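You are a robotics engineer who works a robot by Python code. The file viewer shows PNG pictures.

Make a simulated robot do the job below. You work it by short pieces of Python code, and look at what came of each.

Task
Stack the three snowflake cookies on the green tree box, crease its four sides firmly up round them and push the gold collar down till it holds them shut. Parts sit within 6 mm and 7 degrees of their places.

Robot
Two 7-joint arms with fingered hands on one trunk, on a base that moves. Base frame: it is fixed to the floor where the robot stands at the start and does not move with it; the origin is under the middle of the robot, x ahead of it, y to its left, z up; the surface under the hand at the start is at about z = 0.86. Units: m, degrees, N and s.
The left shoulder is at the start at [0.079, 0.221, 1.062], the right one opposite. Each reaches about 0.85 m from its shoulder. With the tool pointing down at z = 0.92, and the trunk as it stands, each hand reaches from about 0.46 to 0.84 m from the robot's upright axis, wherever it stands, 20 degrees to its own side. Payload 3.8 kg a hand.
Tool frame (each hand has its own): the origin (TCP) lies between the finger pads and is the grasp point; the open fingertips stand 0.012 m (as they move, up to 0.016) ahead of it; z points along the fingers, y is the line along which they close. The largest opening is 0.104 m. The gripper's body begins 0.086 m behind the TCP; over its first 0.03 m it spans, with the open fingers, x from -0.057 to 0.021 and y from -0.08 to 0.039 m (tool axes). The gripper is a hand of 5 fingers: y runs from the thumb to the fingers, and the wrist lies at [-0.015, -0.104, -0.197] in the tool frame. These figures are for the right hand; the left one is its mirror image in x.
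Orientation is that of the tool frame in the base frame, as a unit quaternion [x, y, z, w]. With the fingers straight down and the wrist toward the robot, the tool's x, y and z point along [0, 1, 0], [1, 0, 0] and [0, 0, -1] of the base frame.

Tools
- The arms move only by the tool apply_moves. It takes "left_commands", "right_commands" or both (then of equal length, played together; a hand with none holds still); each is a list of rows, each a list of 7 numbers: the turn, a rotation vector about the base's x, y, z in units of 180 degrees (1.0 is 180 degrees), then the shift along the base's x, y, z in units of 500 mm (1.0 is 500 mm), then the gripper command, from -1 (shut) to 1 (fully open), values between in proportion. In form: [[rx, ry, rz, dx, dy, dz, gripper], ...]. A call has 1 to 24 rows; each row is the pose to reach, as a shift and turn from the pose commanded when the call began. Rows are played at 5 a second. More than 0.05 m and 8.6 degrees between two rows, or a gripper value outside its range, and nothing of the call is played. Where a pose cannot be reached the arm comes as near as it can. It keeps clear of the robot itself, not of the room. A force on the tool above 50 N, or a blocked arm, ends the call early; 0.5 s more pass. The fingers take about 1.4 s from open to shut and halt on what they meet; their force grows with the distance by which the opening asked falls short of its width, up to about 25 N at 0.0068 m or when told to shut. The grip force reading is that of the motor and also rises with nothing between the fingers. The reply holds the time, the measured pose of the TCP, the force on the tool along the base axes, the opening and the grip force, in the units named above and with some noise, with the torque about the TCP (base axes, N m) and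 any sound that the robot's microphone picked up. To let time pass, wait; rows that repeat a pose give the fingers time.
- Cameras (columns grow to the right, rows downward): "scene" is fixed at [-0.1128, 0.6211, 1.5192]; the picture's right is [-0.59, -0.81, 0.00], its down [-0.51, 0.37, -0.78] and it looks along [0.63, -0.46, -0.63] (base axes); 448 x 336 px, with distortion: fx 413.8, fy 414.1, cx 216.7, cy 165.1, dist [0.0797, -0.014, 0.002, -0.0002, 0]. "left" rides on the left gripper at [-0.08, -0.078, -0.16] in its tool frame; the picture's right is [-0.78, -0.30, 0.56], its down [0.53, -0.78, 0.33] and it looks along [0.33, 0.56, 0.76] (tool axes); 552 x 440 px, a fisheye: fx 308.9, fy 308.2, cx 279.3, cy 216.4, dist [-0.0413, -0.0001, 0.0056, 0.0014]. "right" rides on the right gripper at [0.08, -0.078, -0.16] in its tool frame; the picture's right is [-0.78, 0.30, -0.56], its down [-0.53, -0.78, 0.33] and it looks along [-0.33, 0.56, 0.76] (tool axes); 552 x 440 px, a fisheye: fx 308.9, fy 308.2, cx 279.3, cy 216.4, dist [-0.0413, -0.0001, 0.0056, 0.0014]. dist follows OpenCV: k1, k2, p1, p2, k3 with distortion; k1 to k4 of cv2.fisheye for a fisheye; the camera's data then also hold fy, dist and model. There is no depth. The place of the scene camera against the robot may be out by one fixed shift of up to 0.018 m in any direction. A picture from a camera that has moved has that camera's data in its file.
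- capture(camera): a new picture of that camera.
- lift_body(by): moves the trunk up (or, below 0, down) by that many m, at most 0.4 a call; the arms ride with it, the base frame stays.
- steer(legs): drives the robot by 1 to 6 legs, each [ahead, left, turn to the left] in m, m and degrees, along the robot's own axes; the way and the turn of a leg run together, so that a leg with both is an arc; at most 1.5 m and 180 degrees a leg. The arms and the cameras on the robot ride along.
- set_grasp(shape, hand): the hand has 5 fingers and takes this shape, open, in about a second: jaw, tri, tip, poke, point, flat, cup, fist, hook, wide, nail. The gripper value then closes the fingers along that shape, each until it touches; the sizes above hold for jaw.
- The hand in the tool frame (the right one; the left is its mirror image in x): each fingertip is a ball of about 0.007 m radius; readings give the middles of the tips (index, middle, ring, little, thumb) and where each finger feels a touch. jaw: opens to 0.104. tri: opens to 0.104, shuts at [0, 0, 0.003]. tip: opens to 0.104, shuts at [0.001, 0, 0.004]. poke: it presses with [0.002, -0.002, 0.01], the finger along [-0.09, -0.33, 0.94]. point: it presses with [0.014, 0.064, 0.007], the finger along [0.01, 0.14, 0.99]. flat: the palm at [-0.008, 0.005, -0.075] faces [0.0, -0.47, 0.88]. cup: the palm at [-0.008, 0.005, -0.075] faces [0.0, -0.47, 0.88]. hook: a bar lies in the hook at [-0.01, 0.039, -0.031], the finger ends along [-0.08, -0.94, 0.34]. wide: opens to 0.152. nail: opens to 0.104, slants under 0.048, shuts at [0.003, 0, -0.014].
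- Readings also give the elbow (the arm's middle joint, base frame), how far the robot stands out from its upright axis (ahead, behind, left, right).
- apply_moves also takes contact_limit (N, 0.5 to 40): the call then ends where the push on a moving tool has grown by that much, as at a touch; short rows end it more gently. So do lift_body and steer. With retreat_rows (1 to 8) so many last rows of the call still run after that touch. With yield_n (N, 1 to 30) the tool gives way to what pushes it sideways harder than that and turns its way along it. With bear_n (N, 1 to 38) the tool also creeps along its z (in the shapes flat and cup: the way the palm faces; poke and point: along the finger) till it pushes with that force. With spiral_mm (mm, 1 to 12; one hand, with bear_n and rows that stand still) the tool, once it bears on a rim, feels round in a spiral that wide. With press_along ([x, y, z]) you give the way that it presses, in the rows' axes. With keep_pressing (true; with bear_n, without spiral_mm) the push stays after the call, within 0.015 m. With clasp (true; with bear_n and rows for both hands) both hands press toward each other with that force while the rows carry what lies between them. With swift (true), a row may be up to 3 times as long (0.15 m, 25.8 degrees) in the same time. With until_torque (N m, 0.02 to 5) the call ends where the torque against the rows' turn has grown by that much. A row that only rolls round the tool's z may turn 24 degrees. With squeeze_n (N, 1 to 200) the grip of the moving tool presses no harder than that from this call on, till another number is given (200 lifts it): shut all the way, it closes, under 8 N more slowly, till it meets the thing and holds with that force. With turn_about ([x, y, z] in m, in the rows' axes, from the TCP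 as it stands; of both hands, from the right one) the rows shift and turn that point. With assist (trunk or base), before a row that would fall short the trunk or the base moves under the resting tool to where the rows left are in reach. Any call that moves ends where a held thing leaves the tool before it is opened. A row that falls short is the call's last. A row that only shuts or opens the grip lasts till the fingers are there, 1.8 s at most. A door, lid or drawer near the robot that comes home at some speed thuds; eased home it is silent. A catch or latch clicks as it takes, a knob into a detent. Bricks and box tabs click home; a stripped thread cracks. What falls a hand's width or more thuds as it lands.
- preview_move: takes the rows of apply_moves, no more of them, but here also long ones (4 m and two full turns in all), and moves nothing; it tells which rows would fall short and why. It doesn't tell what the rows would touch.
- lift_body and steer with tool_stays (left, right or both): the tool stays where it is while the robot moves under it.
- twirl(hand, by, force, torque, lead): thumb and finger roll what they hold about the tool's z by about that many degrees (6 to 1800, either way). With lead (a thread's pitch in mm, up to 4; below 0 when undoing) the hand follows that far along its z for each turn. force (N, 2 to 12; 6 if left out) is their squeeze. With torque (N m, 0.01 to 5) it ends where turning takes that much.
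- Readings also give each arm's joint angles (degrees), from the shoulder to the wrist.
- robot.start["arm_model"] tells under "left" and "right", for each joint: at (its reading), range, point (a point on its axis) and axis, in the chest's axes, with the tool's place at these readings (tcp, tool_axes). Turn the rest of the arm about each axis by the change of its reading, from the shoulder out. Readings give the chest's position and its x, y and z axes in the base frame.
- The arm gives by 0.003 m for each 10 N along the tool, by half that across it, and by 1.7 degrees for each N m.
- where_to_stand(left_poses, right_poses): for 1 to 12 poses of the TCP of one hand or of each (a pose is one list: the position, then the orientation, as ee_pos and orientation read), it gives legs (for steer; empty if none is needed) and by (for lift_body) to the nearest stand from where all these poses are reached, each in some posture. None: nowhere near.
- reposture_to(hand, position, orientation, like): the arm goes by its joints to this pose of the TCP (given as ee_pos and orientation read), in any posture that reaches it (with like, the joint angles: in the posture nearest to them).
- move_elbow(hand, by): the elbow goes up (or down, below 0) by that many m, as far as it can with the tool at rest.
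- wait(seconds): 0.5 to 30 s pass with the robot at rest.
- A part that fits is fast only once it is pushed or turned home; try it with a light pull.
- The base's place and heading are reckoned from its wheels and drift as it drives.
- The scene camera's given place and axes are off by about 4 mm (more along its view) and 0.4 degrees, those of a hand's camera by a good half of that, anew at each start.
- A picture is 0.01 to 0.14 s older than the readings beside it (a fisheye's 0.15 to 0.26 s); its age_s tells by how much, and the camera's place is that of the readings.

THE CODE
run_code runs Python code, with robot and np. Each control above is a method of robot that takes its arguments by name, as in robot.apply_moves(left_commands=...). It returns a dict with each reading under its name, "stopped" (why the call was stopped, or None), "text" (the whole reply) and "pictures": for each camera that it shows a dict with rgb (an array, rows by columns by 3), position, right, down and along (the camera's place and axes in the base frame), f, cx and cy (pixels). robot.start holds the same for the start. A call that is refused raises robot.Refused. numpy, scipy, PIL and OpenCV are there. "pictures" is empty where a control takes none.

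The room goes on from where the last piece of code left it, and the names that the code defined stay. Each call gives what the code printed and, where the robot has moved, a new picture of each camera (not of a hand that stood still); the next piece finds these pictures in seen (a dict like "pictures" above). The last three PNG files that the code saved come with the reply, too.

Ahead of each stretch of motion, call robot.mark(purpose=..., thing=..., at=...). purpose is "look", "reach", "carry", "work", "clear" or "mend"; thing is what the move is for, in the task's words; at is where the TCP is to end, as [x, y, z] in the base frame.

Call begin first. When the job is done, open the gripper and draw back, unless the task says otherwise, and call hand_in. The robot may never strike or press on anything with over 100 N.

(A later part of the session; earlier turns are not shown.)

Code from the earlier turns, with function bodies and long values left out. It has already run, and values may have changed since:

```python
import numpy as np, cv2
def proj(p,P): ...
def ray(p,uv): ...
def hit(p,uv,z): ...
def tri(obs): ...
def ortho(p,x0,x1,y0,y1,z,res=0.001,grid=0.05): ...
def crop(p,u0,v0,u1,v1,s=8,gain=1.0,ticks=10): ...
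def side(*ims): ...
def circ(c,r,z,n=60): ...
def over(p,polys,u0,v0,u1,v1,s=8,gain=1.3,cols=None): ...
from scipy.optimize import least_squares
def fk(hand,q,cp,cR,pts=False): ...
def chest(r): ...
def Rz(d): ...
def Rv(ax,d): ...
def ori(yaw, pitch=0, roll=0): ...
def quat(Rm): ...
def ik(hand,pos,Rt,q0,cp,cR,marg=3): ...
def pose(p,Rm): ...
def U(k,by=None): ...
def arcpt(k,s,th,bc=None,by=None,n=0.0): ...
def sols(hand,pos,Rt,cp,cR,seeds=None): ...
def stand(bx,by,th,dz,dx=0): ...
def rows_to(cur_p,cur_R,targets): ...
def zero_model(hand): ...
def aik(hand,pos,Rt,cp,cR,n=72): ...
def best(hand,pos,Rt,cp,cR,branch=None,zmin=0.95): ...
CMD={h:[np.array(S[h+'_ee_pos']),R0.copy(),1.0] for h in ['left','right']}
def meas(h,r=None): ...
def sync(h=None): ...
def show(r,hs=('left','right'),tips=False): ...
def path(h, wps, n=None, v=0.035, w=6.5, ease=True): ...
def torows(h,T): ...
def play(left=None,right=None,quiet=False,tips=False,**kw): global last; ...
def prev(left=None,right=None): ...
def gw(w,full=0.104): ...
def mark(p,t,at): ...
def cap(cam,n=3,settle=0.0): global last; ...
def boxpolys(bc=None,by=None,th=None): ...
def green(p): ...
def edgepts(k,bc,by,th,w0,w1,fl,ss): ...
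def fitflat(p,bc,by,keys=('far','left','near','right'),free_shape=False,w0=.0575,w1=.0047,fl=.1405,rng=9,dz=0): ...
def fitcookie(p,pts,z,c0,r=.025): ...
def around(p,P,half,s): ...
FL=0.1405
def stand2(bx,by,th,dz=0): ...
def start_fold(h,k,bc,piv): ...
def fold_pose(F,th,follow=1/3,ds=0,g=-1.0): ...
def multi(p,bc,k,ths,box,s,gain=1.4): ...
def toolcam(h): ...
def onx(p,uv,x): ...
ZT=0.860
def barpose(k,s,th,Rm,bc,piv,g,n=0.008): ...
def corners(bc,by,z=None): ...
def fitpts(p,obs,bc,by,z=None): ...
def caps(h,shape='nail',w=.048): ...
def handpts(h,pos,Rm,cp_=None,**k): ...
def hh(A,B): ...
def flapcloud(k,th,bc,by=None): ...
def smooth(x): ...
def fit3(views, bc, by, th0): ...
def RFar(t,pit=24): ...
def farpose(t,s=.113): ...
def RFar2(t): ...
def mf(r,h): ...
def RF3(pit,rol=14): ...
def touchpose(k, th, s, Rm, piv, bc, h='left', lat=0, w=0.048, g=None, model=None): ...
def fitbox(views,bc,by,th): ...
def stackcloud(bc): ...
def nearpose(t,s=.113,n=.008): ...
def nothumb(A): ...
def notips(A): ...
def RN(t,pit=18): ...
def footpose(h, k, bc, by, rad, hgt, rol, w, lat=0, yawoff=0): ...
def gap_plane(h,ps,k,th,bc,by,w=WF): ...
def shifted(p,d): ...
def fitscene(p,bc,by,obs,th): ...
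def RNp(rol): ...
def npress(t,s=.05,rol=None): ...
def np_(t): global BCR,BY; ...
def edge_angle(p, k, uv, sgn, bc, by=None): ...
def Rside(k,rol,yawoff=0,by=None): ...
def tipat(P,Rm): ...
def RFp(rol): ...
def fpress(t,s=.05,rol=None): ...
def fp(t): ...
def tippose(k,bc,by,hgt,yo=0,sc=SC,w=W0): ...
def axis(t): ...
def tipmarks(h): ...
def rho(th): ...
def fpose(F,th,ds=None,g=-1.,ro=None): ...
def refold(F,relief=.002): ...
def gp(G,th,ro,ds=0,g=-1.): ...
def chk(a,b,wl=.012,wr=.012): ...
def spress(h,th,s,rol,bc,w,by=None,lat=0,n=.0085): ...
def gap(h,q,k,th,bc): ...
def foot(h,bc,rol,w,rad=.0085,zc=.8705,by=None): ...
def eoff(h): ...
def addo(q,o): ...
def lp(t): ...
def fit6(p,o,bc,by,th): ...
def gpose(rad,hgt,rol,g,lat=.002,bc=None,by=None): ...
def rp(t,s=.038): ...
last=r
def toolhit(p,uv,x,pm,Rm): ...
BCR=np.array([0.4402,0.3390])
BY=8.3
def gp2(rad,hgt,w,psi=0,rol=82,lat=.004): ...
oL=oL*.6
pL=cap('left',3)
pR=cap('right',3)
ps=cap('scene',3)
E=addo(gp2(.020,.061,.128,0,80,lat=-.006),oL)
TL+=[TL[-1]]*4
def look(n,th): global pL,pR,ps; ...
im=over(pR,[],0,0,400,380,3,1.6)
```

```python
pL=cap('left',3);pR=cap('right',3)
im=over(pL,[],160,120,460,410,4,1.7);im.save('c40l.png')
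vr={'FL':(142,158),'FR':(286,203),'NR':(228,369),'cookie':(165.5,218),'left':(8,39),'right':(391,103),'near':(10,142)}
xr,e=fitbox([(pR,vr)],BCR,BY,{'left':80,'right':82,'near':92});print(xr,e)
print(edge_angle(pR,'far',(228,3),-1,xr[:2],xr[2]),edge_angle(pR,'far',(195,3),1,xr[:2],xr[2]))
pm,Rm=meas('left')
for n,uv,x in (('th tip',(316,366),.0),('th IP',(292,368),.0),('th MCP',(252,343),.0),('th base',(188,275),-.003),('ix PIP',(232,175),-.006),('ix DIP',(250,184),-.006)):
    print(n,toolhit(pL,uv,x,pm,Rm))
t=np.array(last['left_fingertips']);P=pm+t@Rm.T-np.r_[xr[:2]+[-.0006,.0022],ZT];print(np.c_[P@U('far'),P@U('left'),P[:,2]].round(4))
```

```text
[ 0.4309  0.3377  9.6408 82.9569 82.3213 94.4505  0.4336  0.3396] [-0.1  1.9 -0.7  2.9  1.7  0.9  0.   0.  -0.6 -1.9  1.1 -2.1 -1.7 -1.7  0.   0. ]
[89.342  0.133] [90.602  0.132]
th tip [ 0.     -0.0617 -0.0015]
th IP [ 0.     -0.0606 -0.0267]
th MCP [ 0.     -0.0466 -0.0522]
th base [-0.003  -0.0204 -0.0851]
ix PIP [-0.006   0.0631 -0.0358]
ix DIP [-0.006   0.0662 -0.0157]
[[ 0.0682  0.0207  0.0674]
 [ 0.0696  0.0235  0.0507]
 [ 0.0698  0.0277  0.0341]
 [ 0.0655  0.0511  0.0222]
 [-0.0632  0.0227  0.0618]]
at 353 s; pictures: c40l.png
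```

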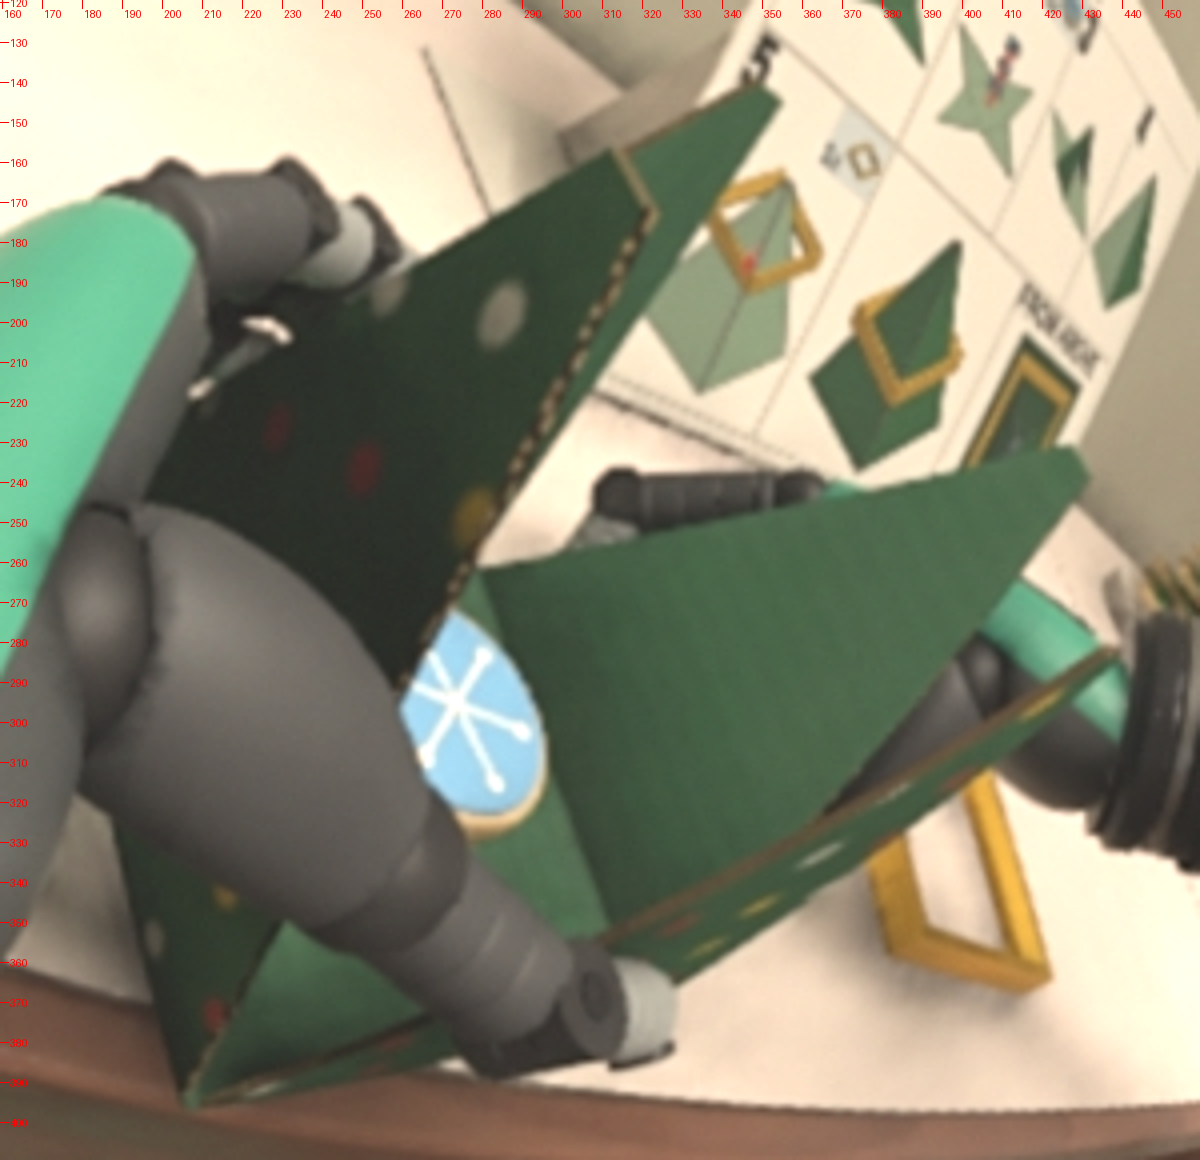

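```python
BCL=xr[:2]+[-.0006,.0022];BCR=xr[:2].copy();BY=9.3
pm,Rm=meas('left');P=pm-np.r_[BCL,ZT];print(P@U('far'),P@U('left'),P[2])
E=addo(gp2(.016,.063,.108,0,74,lat=.008),oL)
print(E[0]-CMD['left'][0])
TL=path('left',[E],n=5,ease=False);TL+=[TL[-1]]*4
r=play(left=TL,tips=True,squeeze_n=7)
look('c41',{'far':100,'near':100,'left':88,'right':85})
```

```text
0.0027221652981311143 0.019921512709792817 0.06110000000000004
[ 0.0049 -0.0031  0.002 ]
t 355.4 stopped None
left pos [0.4364 0.358  0.9231] err [0.1 1.  1.7] rot [-0.1 -0.1  0. ] F [-0.1, -0.2, 0.4] w 0.1047 gf 6.3 q [-1.8, 25.9, -9.3, 106.8, 82.6, -34.6, 20.3] el [-0.0219, 0.5941, 0.9565]
   tips [[-0.0051, 0.0568, 0.0034], [0.0111, 0.0598, 0.0035], [0.0265, 0.0609, -0.001], [0.0426, 0.0679, -0.0283], [-0.0006, -0.0542, 0.0023]]
    left_mean force: [-0.1, 0.41, 0.0] | left_touch: [[-0.0056, 0.0473, -0.0125], -, -, -, [0.0022, -0.0466, 0.0025]] | right_mean force: [0.32, -0.53, -0.11] | right_touch: [[0.0088, 0.0223, -0.0118], -, -, -, -] | left joints allow a turn about the tool's z of: [170.0, -160.0]
at 356 s; pictures: scene, left, c41.png
```

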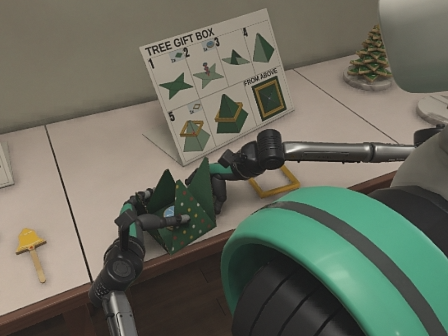

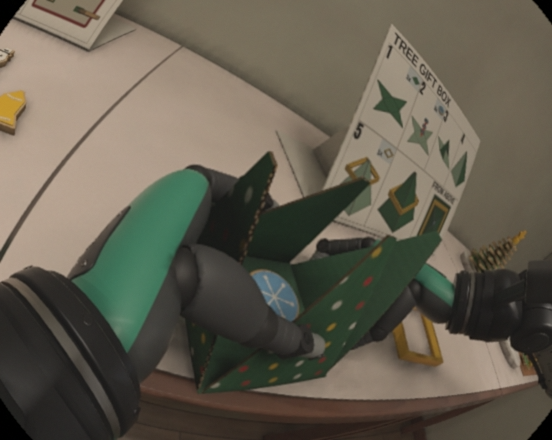

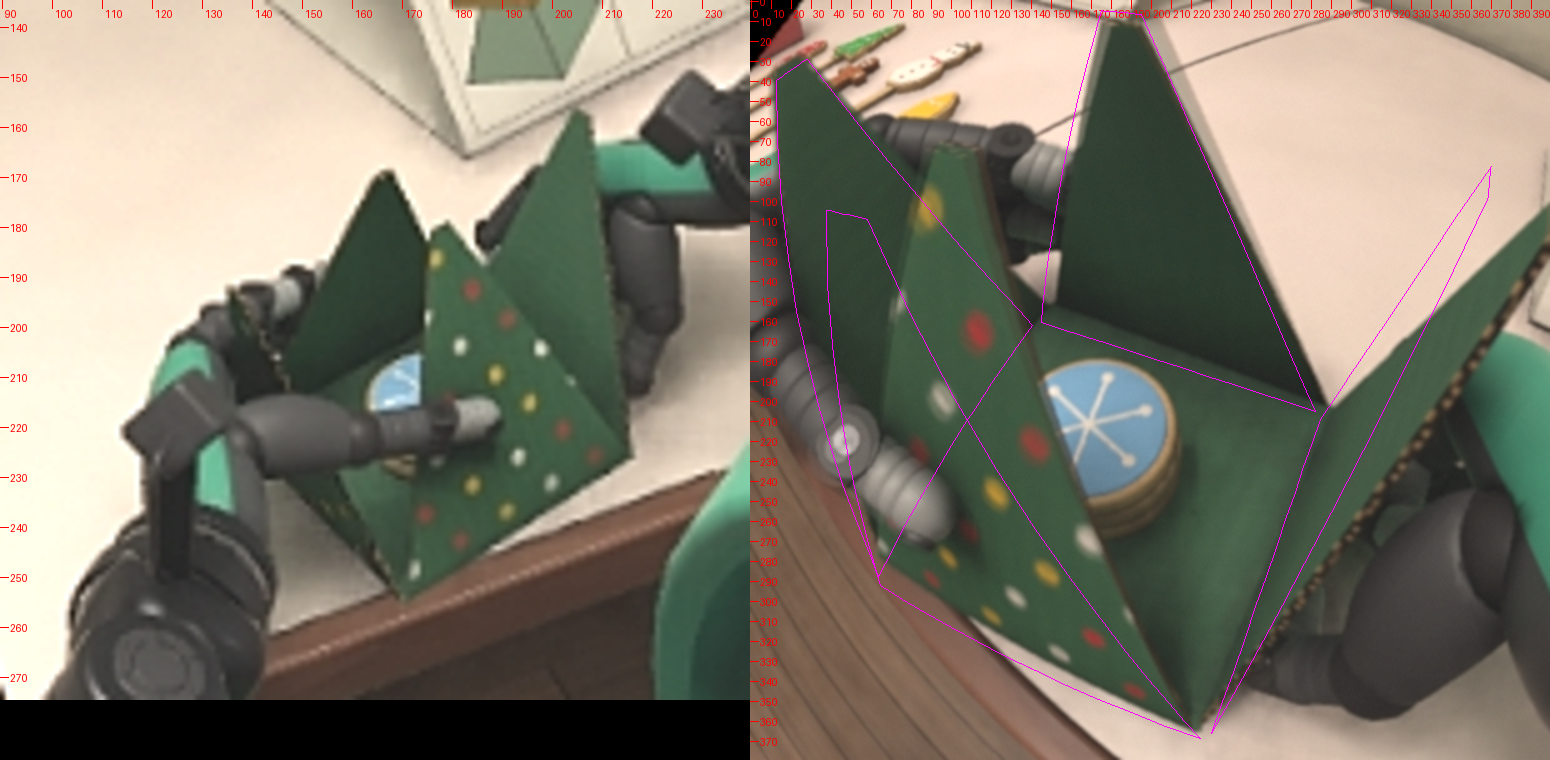

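```python
pL=cap('left',3);pR=cap('right',3)
im=over(pL,[],160,120,460,410,4,1.7);im.save('c42l.png')
im=over(pR,[],0,0,420,380,3,1.6);im.save('c42r.png')
```

```text
at 356 s; pictures: c42l.png, c42r.png
```

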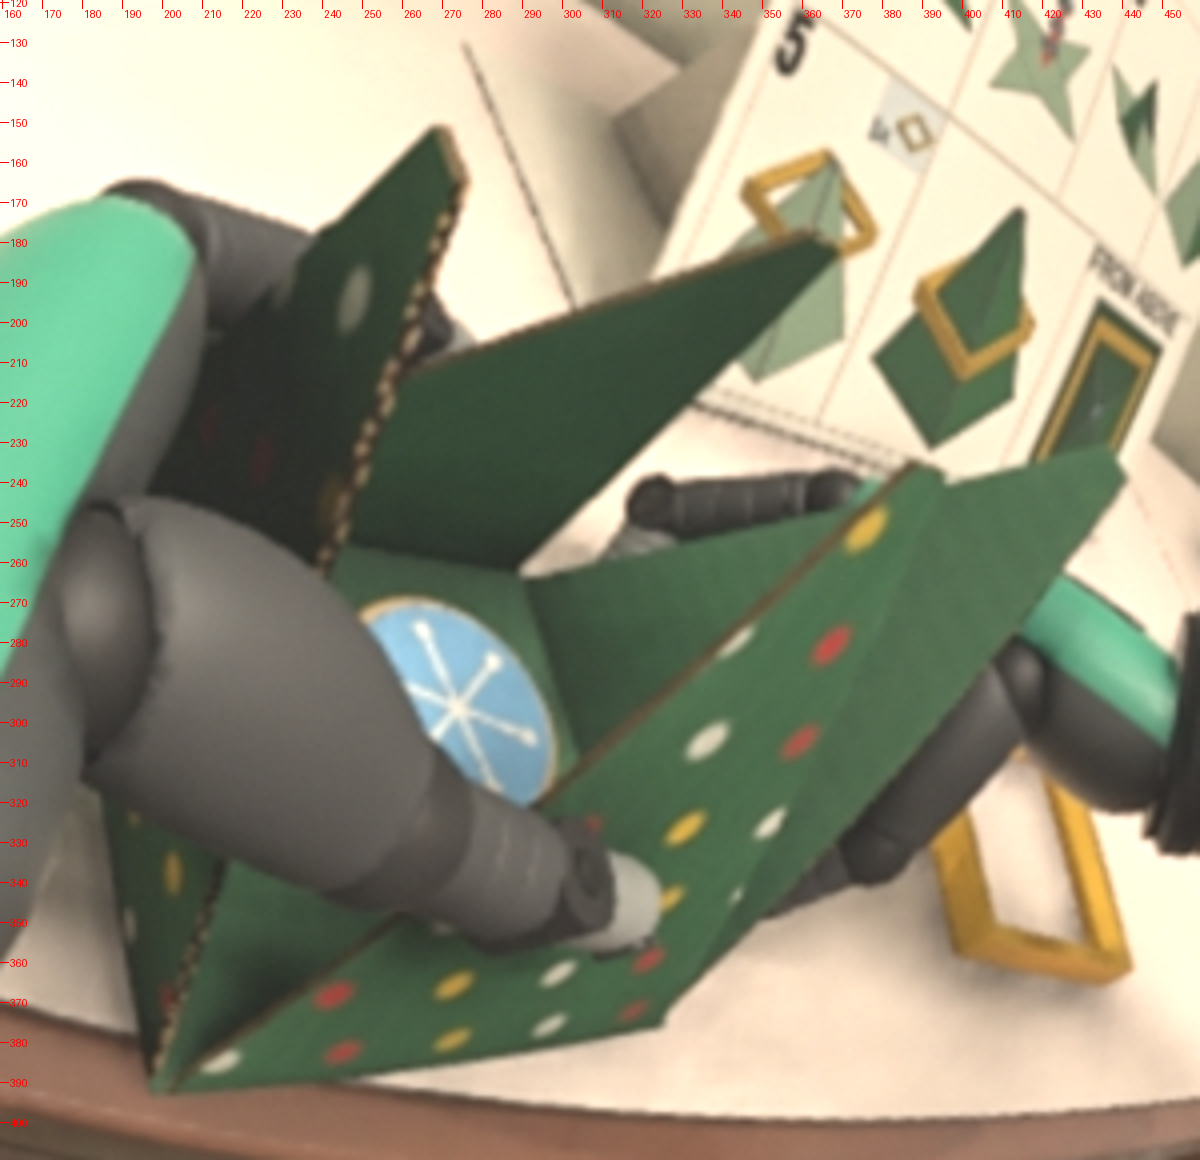

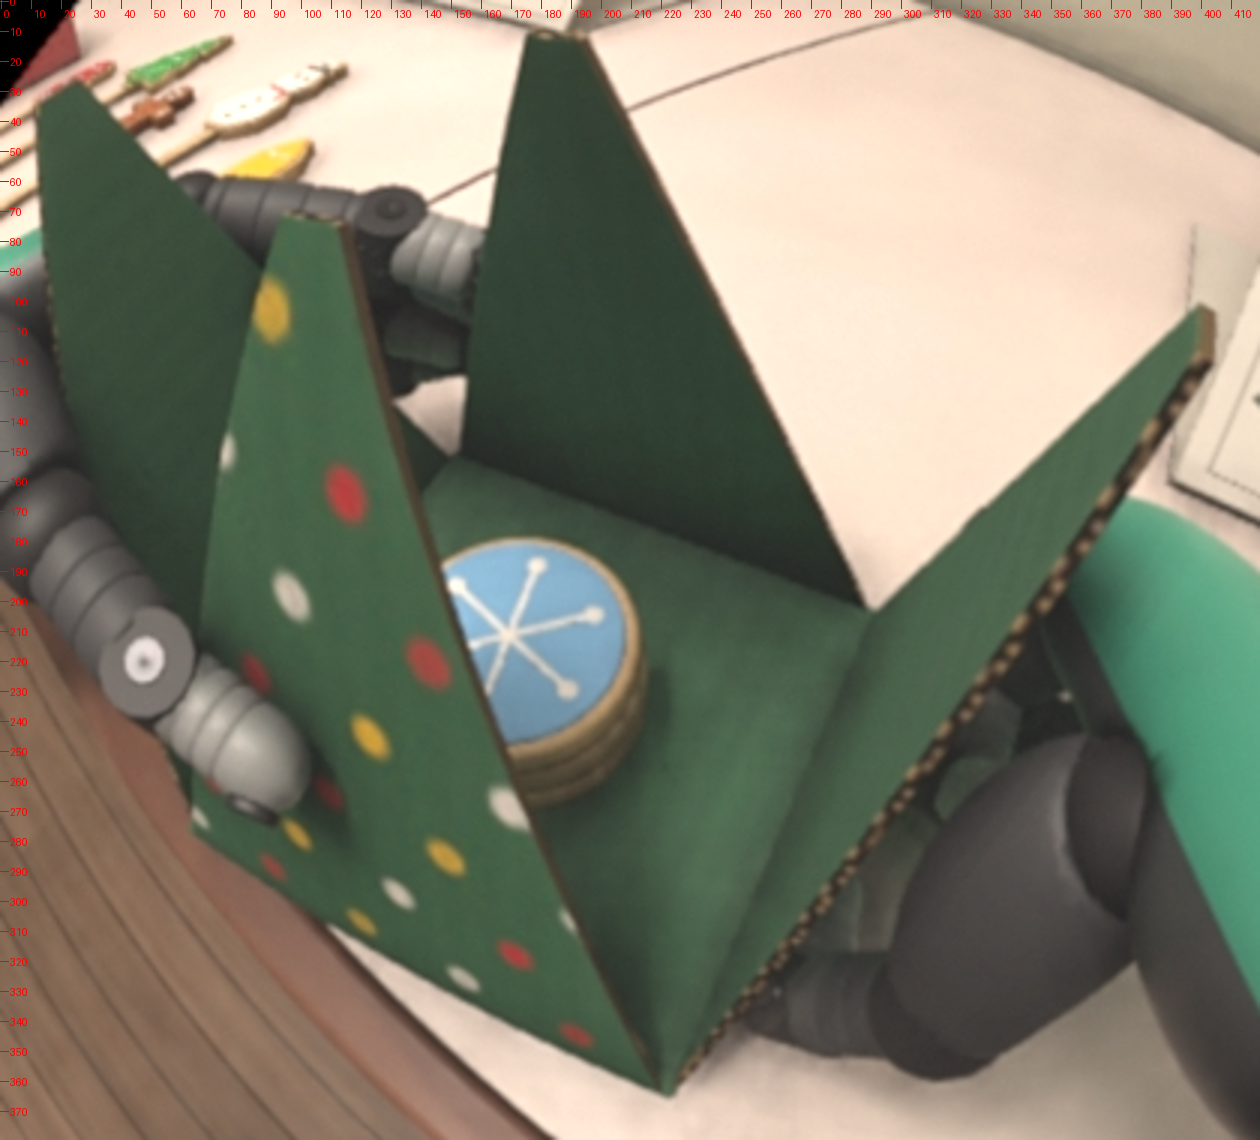

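```python
vl={'NL':(199,392),'NR':(326,375),'FR':(289.5,263),'cookie':(274,296.5),'far':(365,180),'left':(272.5,157.5),'right':(438,235),'near':(391.5,237)}
vr={'FL':(152,152),'FR':(290,203),'NL':(63,277),'NR':(222,365),'cookie':(169,211),'left':(18.5,31),'right':(402,110),'near':(105,72),'far':(186,11)}
th0={'far':103,'near':106,'left':82,'right':82}
xl,e=fitbox([(pL,vl)],BCL,BY,th0);print(xl,e)
xr,e=fitbox([(pR,vr)],BCR,BY,th0);print(xr,e)
pm,Rm=meas('left')
TH=[]
for n,uv,x in (('th tip',(313,346),.0),('th IP',(292,340),.0),('th MCP',(255,326),.0),('th base',(188,275),-.003)):
    TH.append(toolhit(pL,uv,x,pm,Rm));print(n,TH[-1])
for s in (.03,.045,.06,.07,.08,.09,.1):
    w=.058+(.0045-.058)*s/FL
    print(s,[((arcpt('left',s,xl[5],xl[:2],xl[2])+sg*w*U('far',xl[2])-pm)@Rm).round(4) for sg in (-1,1)],[((arcpt(k,s,t,xl[:2],xl[2])+w*U('left',xl[2])-pm)@Rm).round(4) for k,t in (('near',xl[4]),('far',xl[3]))])
```

```text
[  0.4346   0.3428   6.9677 104.2739 108.8949  80.2771  79.9114   0.4372   0.3435] [-1.1  4.4 -1.1  0.8 -2.6 -0.4  0.   0.   4.2 -1.3  0.5 -2.2  3.6 -2.5  3.2 -3.7  0.   0. ]
[  0.4358   0.3389   5.7645 102.7902 107.7537  79.9717  80.7053   0.4385   0.3407] [-0.7  1.6  0.2  3.6  0.9  0.2  0.6  0.5  0.   0.  -1.1 -2.5  0.8 -1.3 -0.8 -2.5 -0.6 -0.7  0.   0. ]
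th tip [ 0.     -0.0501  0.0032]
th IP [ 0.     -0.0461 -0.0178]
th MCP [ 0.     -0.0391 -0.0463]
th base [-0.003  -0.0219 -0.085 ]
0.03 [array([ 0.0452, -0.0482, -0.0404]), array([ 0.0443,  0.0449, -0.0367])] [array([ 0.0416, -0.0516, -0.0234]), array([ 0.04  ,  0.0492, -0.0196])]
0.045 [array([ 0.0316, -0.0424, -0.0467]), array([ 0.0308,  0.0393, -0.0434])] [array([ 0.0264, -0.047 , -0.0216]), array([ 0.0245,  0.0453, -0.0182])]
0.06 [array([ 0.018 , -0.0365, -0.0529]), array([ 0.0174,  0.0337, -0.0501])] [array([ 0.0111, -0.0423, -0.0198]), array([ 0.0089,  0.0414, -0.0168])]
0.07 [array([ 0.009 , -0.0326, -0.0571]), array([ 0.0084,  0.03  , -0.0546])] [array([ 0.0009, -0.0392, -0.0186]), array([-0.0014,  0.0388, -0.0159])]
0.08 [array([-0.0001, -0.0288, -0.0612]), array([-0.0006,  0.0263, -0.0591])] [array([-0.0092, -0.0361, -0.0174]), array([-0.0117,  0.0362, -0.015 ])]
0.09 [array([-0.0091, -0.0249, -0.0654]), array([-0.0096,  0.0226, -0.0635])] [array([-0.0194, -0.0331, -0.0162]), array([-0.0221,  0.0336, -0.0141])]
0.1 [array([-0.0182, -0.021 , -0.0696]), array([-0.0186,  0.0188, -0.068 ])] [array([-0.0296, -0.03  , -0.015 ]), array([-0.0324,  0.031 , -0.0132])]
at 356 s; pictures: none, as the robot has not moved
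```

```python
BCL=xl[:2].copy();BCR=xr[:2].copy();BY=6.4
P0,R0l,g0=CMD['left']
E=(P0-U('left')*.020+np.array([0,0,-.011])-U('far')*.000,R0l,g0)
TL=path('left',[E],n=6,ease=False);TL+=[TL[-1]]*3
mark('work','left side of the tree box',E[0])
r=play(left=TL,tips=True,contact_limit=3)
look('c43',{'far':105,'near':110,'left':97,'right':90})
```

```text
t 357.9 stopped None
left pos [0.4374 0.3378 0.913 ] err [-1.1  0.7  2.6] rot [ 0.  -0.2  0.2] F [-0.4, 1.5, 1.5] w 0.0923 gf 0.5 q [-1.1, 23.8, -11.9, 105.6, 79.9, -32.8, 20.3] el [-0.0161, 0.5838, 0.9552]
   tips [[-0.006, 0.0512, 0.0032], [0.0113, 0.0522, 0.0041], [0.0277, 0.0614, -0.0018], [0.0429, 0.0695, -0.0284], [-0.0001, -0.0528, 0.004]]
    left_mean force: [0.52, 1.42, 1.76] | left_touch: [-, -, -, [0.0455, 0.0548, -0.0368], [0.0004, -0.0354, -0.0365]] | right_mean force: [-0.04, -1.7, -0.07] | right_touch: [[0.0068, 0.0215, -0.0094], -, -, -, -] | left joints allow a turn about the tool's z of: [0.0, -160.0]
at 358 s; pictures: scene, left, c43.png
```

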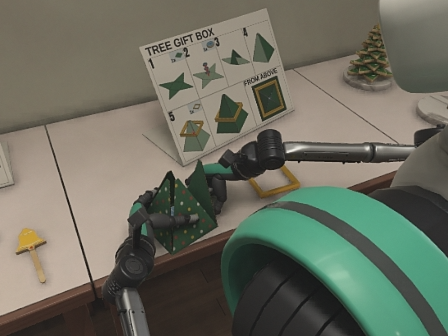

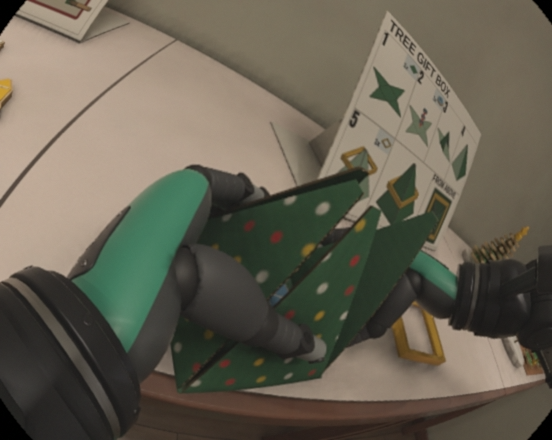

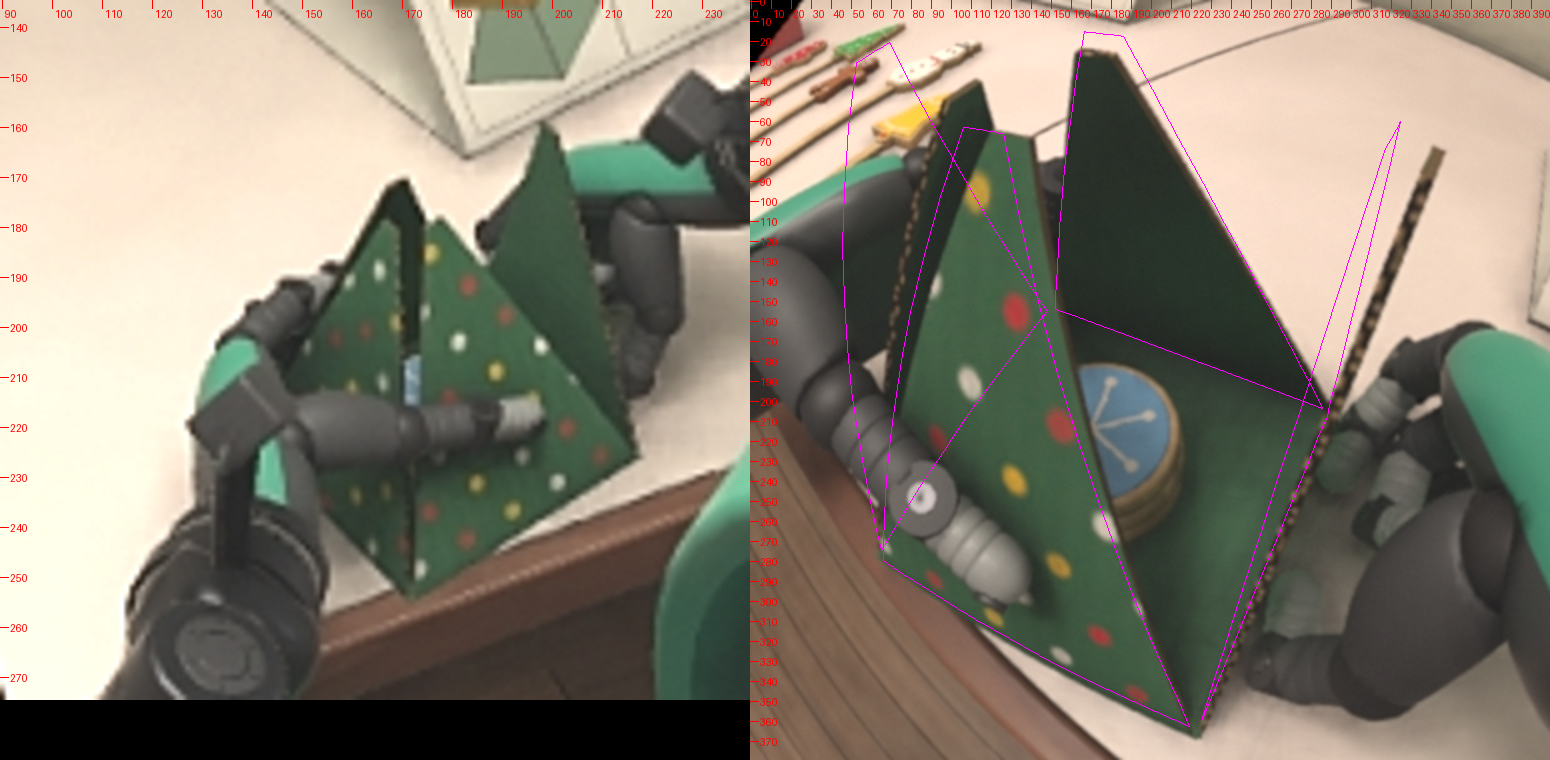

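```python
CC=np.array([0.435,0.077]);CY=-11.3
Hc=(np.r_[CC,0.900]+ori(CY)@np.array([.004,0,0]),ori(CY),gw(.048))
P0=CMD['right'][0]
TR=path('right',[(P0+U('right')*.018+[0,0,.010],None,None),([0.447,0.175,0.897],Rv([1,0,0],12)@ori(-3),gw(.04)),Hc],n=11)
print([ (hh(handpts('right',q[0],q[1],w=.04),flapcloud('right',80,BCR))[0]) for q in TR])
mark('reach','gold collar',Hc[0])
r=play(right=TR)
if not r['stopped']:
    r=robot.set_grasp(shape='wide',hand='right');last=r;CMD['right'][2]=1.0;show(r,('right','left'),True)
    pR=cap('right',4);pL=cap('left',3)
    im=over(pR,[],130,170,430,440,4,1.4);im.save('c44r.png')
    im=over(pL,[],160,120,500,410,3,1.6);im.save('c44l.png')
```

```text
[12, 28, 41, 55, 68, 82, 92, 95, 98, 101, 103]
t 360.6 stopped None
right pos [0.4364 0.0829 0.8997] err [ 0.6  2.  -0.3] rot [0.4 0.3 0.2] F [1.2, -0.3, 0.4] w 0.048 gf 0.1 q [42.1, 53.0, -55.7, 120.9, -154.3, 83.1, -108.6] el [0.1463, -0.1836, 1.0784]
    left_touch: [-, -, -, -, [0.0019, -0.0359, -0.0336]] | right joints allow a turn about the tool's z of: [290.0, -50.0]
t 361.5 stopped None
right pos [0.4365 0.0829 0.8994] err [ 0.7  2.  -0.6] rot [0.3 0.2 0.2] F [0.5, 0.2, 0.8] w 0.151 gf 0.1 q [42.1, 52.9, -55.8, 120.8, -154.3, 83.1, -108.6] el [0.1463, -0.1836, 1.0784]
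   tips [[0.0056, 0.0813, -0.0142], [-0.0119, 0.0823, -0.0124], [-0.0276, 0.0792, -0.0138], [-0.045, 0.0695, -0.0289], [-0.0009, -0.0822, -0.0139]]
left pos [0.4373 0.3374 0.9128] err [-1.2  0.3  2.4] rot [-0.1 -0.   0.1] F [-0.2, 0.0, 1.3] w 0.0923 gf 0.1 q [-1.1, 23.8, -11.9, 105.5, 80.2, -32.9, 20.2] el [-0.0161, 0.5838, 0.9552]
   tips [[-0.006, 0.0512, 0.0032], [0.0113, 0.0522, 0.0041], [0.0277, 0.0614, -0.0018], [0.043, 0.0692, -0.0281], [-0.0001, -0.0528, 0.004]]
    left_touch: [-, -, -, -, [0.0014, -0.0365, -0.0337]]
at 361 s; pictures: scene, right, c44r.png, c44l.png
```

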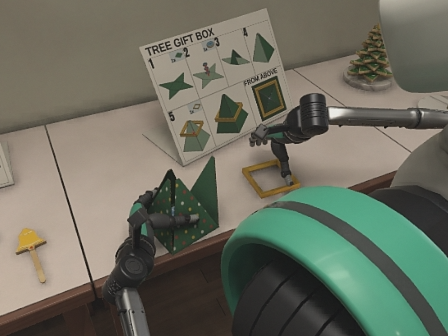

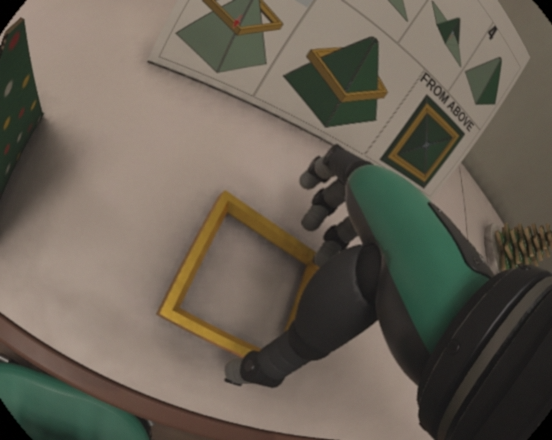

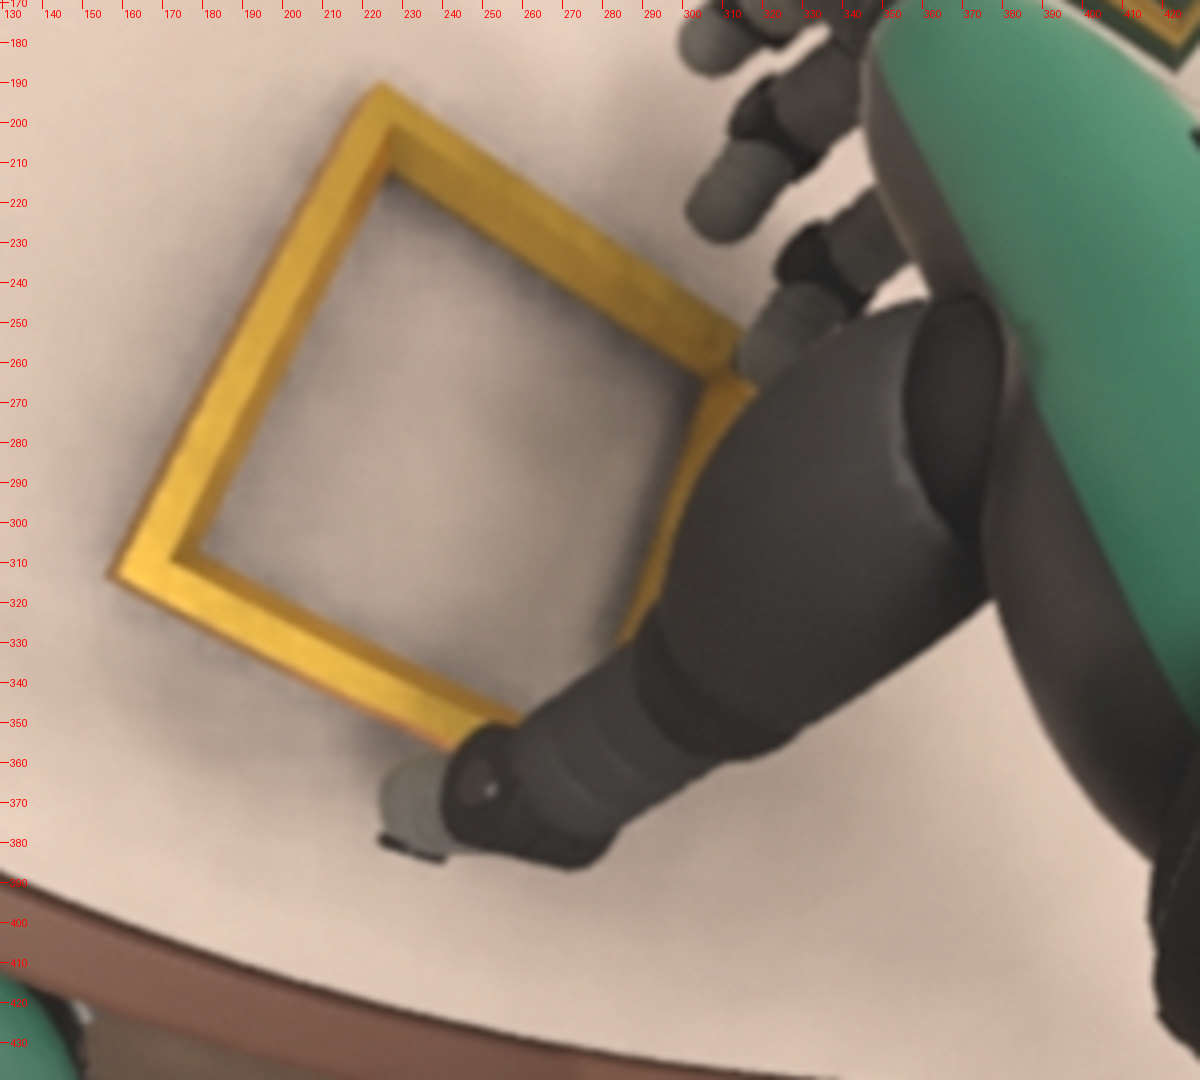

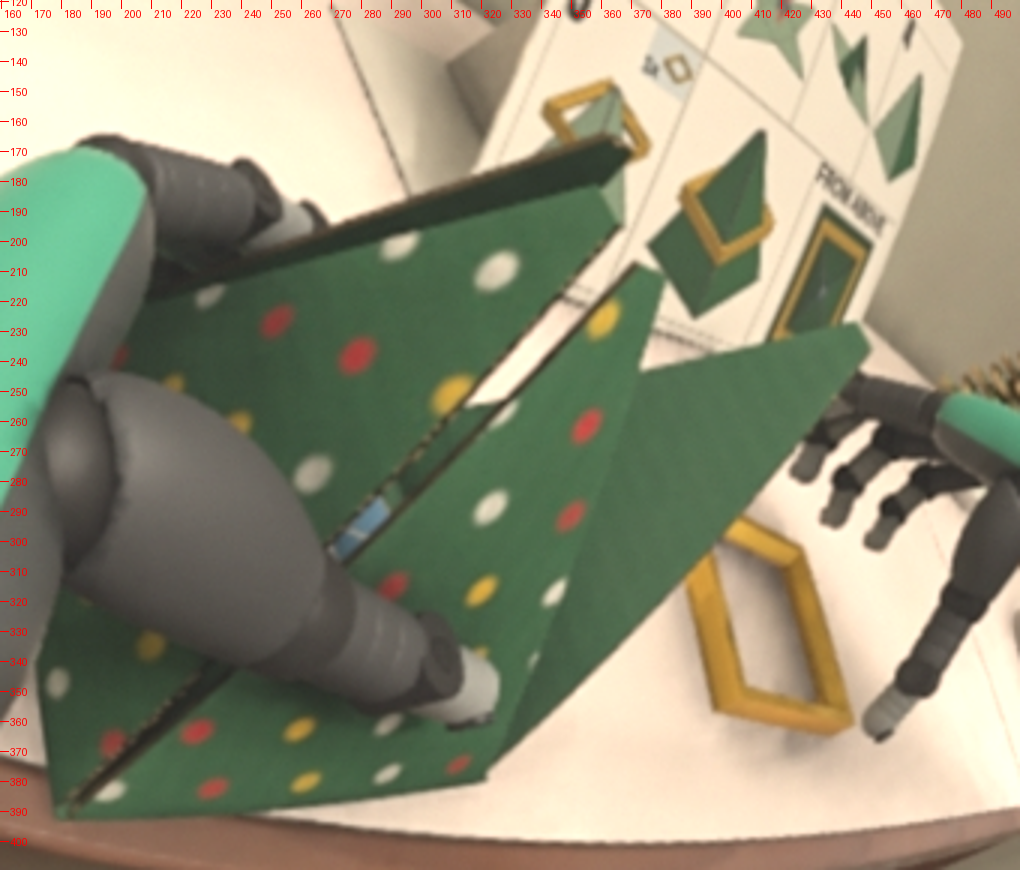

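```python
def cpt(x,a,z,sx,sy):return np.r_[x[:2],ZT+z]+Rz(x[2])@np.array([sx*a,sy*a,0])
obs=[('ob',-1,1,(156.3,313.5)),('ot',-1,1,(159.5,312)),('ot',1,1,(224.5,190)),('it',-1,1,(172.5,309)),('it',1,1,(227,200.5)),('ir',-1,1,(181,305.5)),('ir',1,1,(226,213)),('ir',1,-1,(306,264))]
def f(x):
    par={'ob':(x[3],0),'ot':(x[3],x[4]),'it':(x[5],x[4]),'ir':(x[6],x[7])}
    return np.concatenate([proj(pR,cpt(x,*par[n],sx,sy))-uv for n,sx,sy,uv in obs])
s=least_squares(f,[.435,.077,-11,.052,.012,.045,.039,.006],x_scale=[.001,.001,.5]+[.001]*5);print(s.x.round(4),s.fun.round(1));xc=s.x
def sq(x,a,z):return np.array([cpt(x,a,z,*c) for c in ((1,1),(1,-1),(-1,-1),(-1,1),(1,1))])
def dens(P,n=8):return np.concatenate([np.linspace(P[i],P[i+1],n) for i in range(len(P)-1)])
im=over(pR,[dens(sq(xc,xc[3],0)),dens(sq(xc,xc[3],xc[4])),dens(sq(xc,xc[5],xc[4])),dens(sq(xc,xc[6],xc[7]))],140,180,340,380,6,1.6);im.save('c45.png')
im=over(pR,[],270,20,480,200,6,1.6);im.save('c45b.png')
```

```text
[  0.4343   0.0815 -11.7648   0.0508   0.0123   0.0447   0.0393   0.0063] [-0.1 -0.3  0.4  0.4 -0.6 -0.2 -0.1 -0.3  0.2 -0.1 -0.2  0.5  0.9 -0.3 -0.6  0.2]
at 361 s; pictures: c45.png, c45b.png
```

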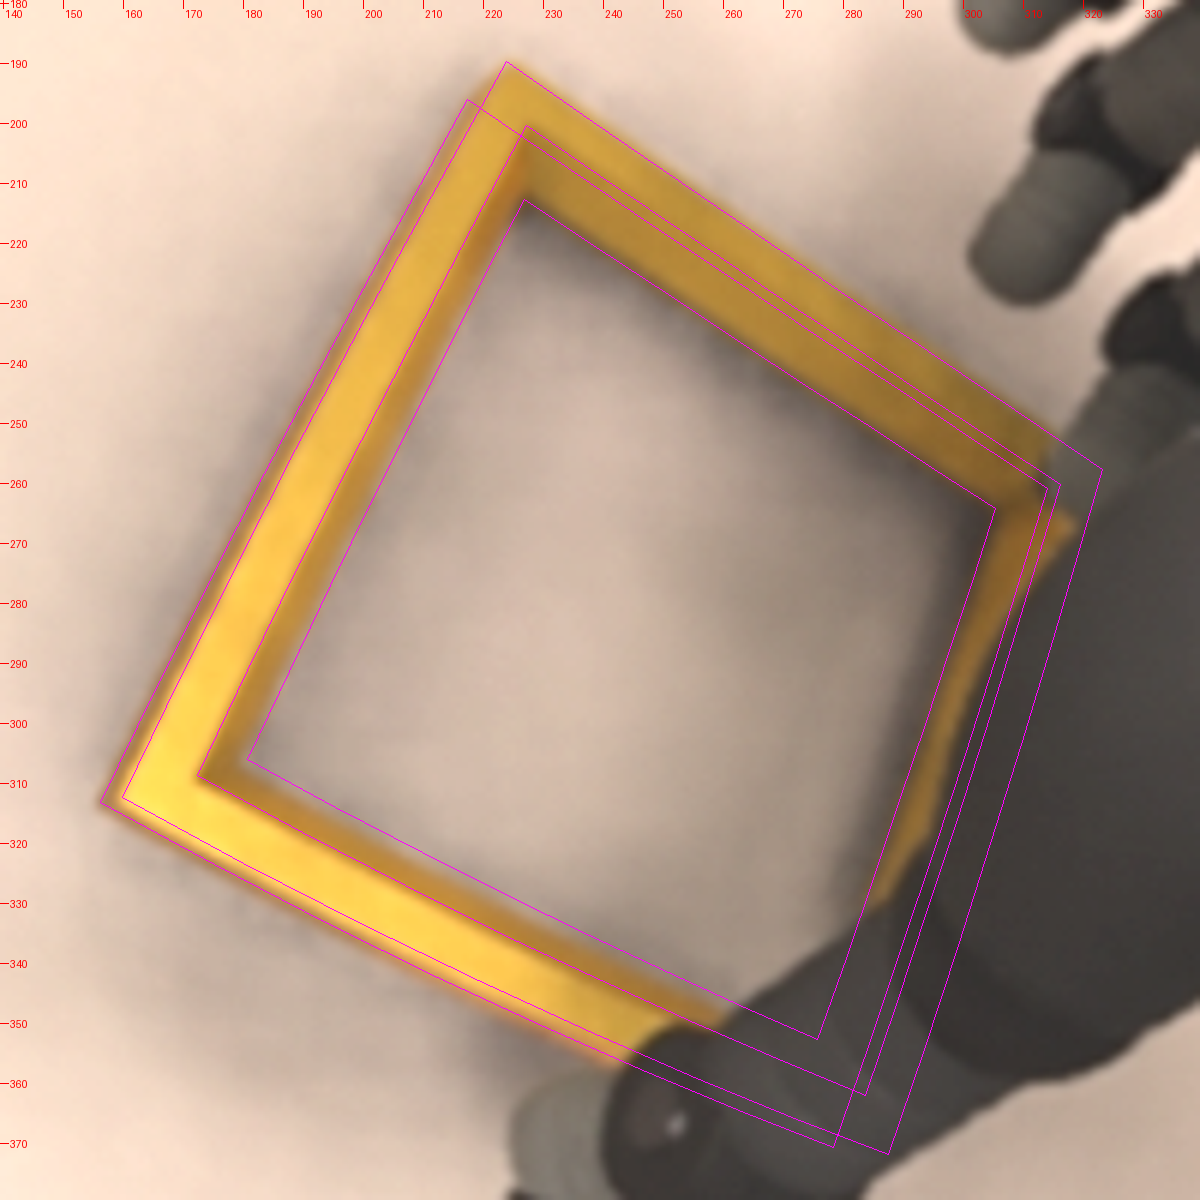

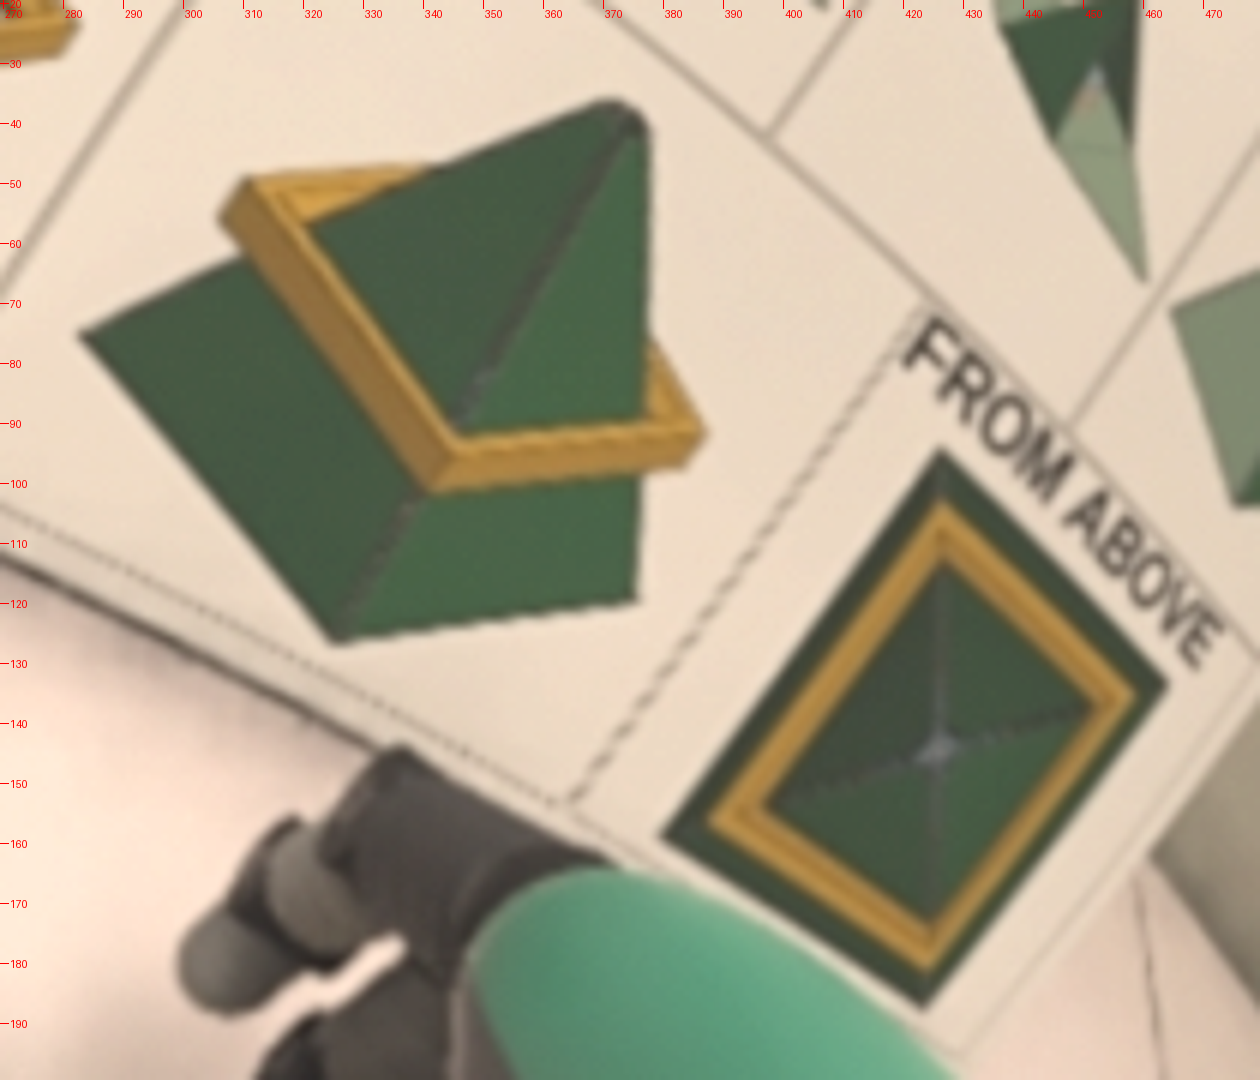

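```python
CC=xc[:2].copy();CY=xc[2]
oR=CMD['right'][0]-meas('right')[0];print(oR)
Gc=np.r_[CC,0.8735]+ori(CY)@np.array([.004,0,0])+oR*[1,1,.5]
TR=path('right',[(Gc,ori(CY),gw(.128,.152))],n=5);TR+=[TR[-1]]*2
mark('reach','gold collar',Gc)
r=play(right=TR,tips=True,squeeze_n=8)
pm,Rm=meas('right');print(((np.r_[CC,ZT+.006]-pm)@Rm).round(4))
assert not r['stopped'] and np.linalg.norm(r['right_contact_force'])<3
r=play(right=[(Gc,ori(CY),gw(.085,.152))]*5,tips=True,squeeze_n=8)
pR=cap('right',3)
im=over(pR,[],130,130,430,440,3,1.4);im.save('c46r.png')
```

```text
[-0.0007 -0.002   0.0006]
t 363.4 stopped None
right pos [0.4338 0.0851 0.8752] err [-0.6  1.7  1.4] rot [0.2 0.1 0.2] F [0.4, -0.1, -0.5] w 0.1267 gf 0.0 q [40.2, 52.0, -57.8, 118.9, -157.7, 80.8, -106.8] el [0.1395, -0.1816, 1.0731]
   tips [[0.0059, 0.0713, -0.0033], [-0.0115, 0.0704, -0.0039], [-0.0268, 0.0719, -0.0071], [-0.0429, 0.0681, -0.0276], [0.0004, -0.0721, -0.0046]]
    left_mean force: [0.04, 0.18, 0.36] | left_touch: [-, -, -, -, [0.0004, -0.0361, -0.0327]] | right_mean force: [0.13, 0.11, -0.26] | right joints allow a turn about the tool's z of: [290.0, -50.0]
[-0.0035  0.0013  0.0092]
t 365.3 stopped None
right pos [0.4333 0.0863 0.8758] err [-1.1  2.9  2. ] rot [0.3 0.2 0.2] F [0.8, 0.3, 1.4] w 0.0956 gf 8.0 q [40.3, 52.0, -57.7, 118.9, -157.4, 80.9, -106.9] el [0.1413, -0.179, 1.0722]
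   tips [[0.0061, 0.0525, 0.0044], [-0.0111, 0.0532, 0.005], [-0.0269, 0.053, -0.0001], [-0.0432, 0.0494, -0.0148], [-0.0006, -0.06, 0.0015]]
    left_mean force: [0.06, 0.31, 0.61] | left_touch: [-, [0.0128, 0.0465, 0.0037], -, -, [0.0012, -0.0366, -0.0324]] | right_mean force: [0.17, -0.11, 0.8] | right_touch: [[0.0066, 0.0486, 0.0019], [-0.0105, 0.0474, 0.0046], [-0.0269, 0.0473, 0.0018], -, [-0.0003, -0.0548, 0.0015]] | right joints allow a turn about the tool's z of: [290.0, -50.0]
at 365 s; pictures: scene, right, c46r.png
```

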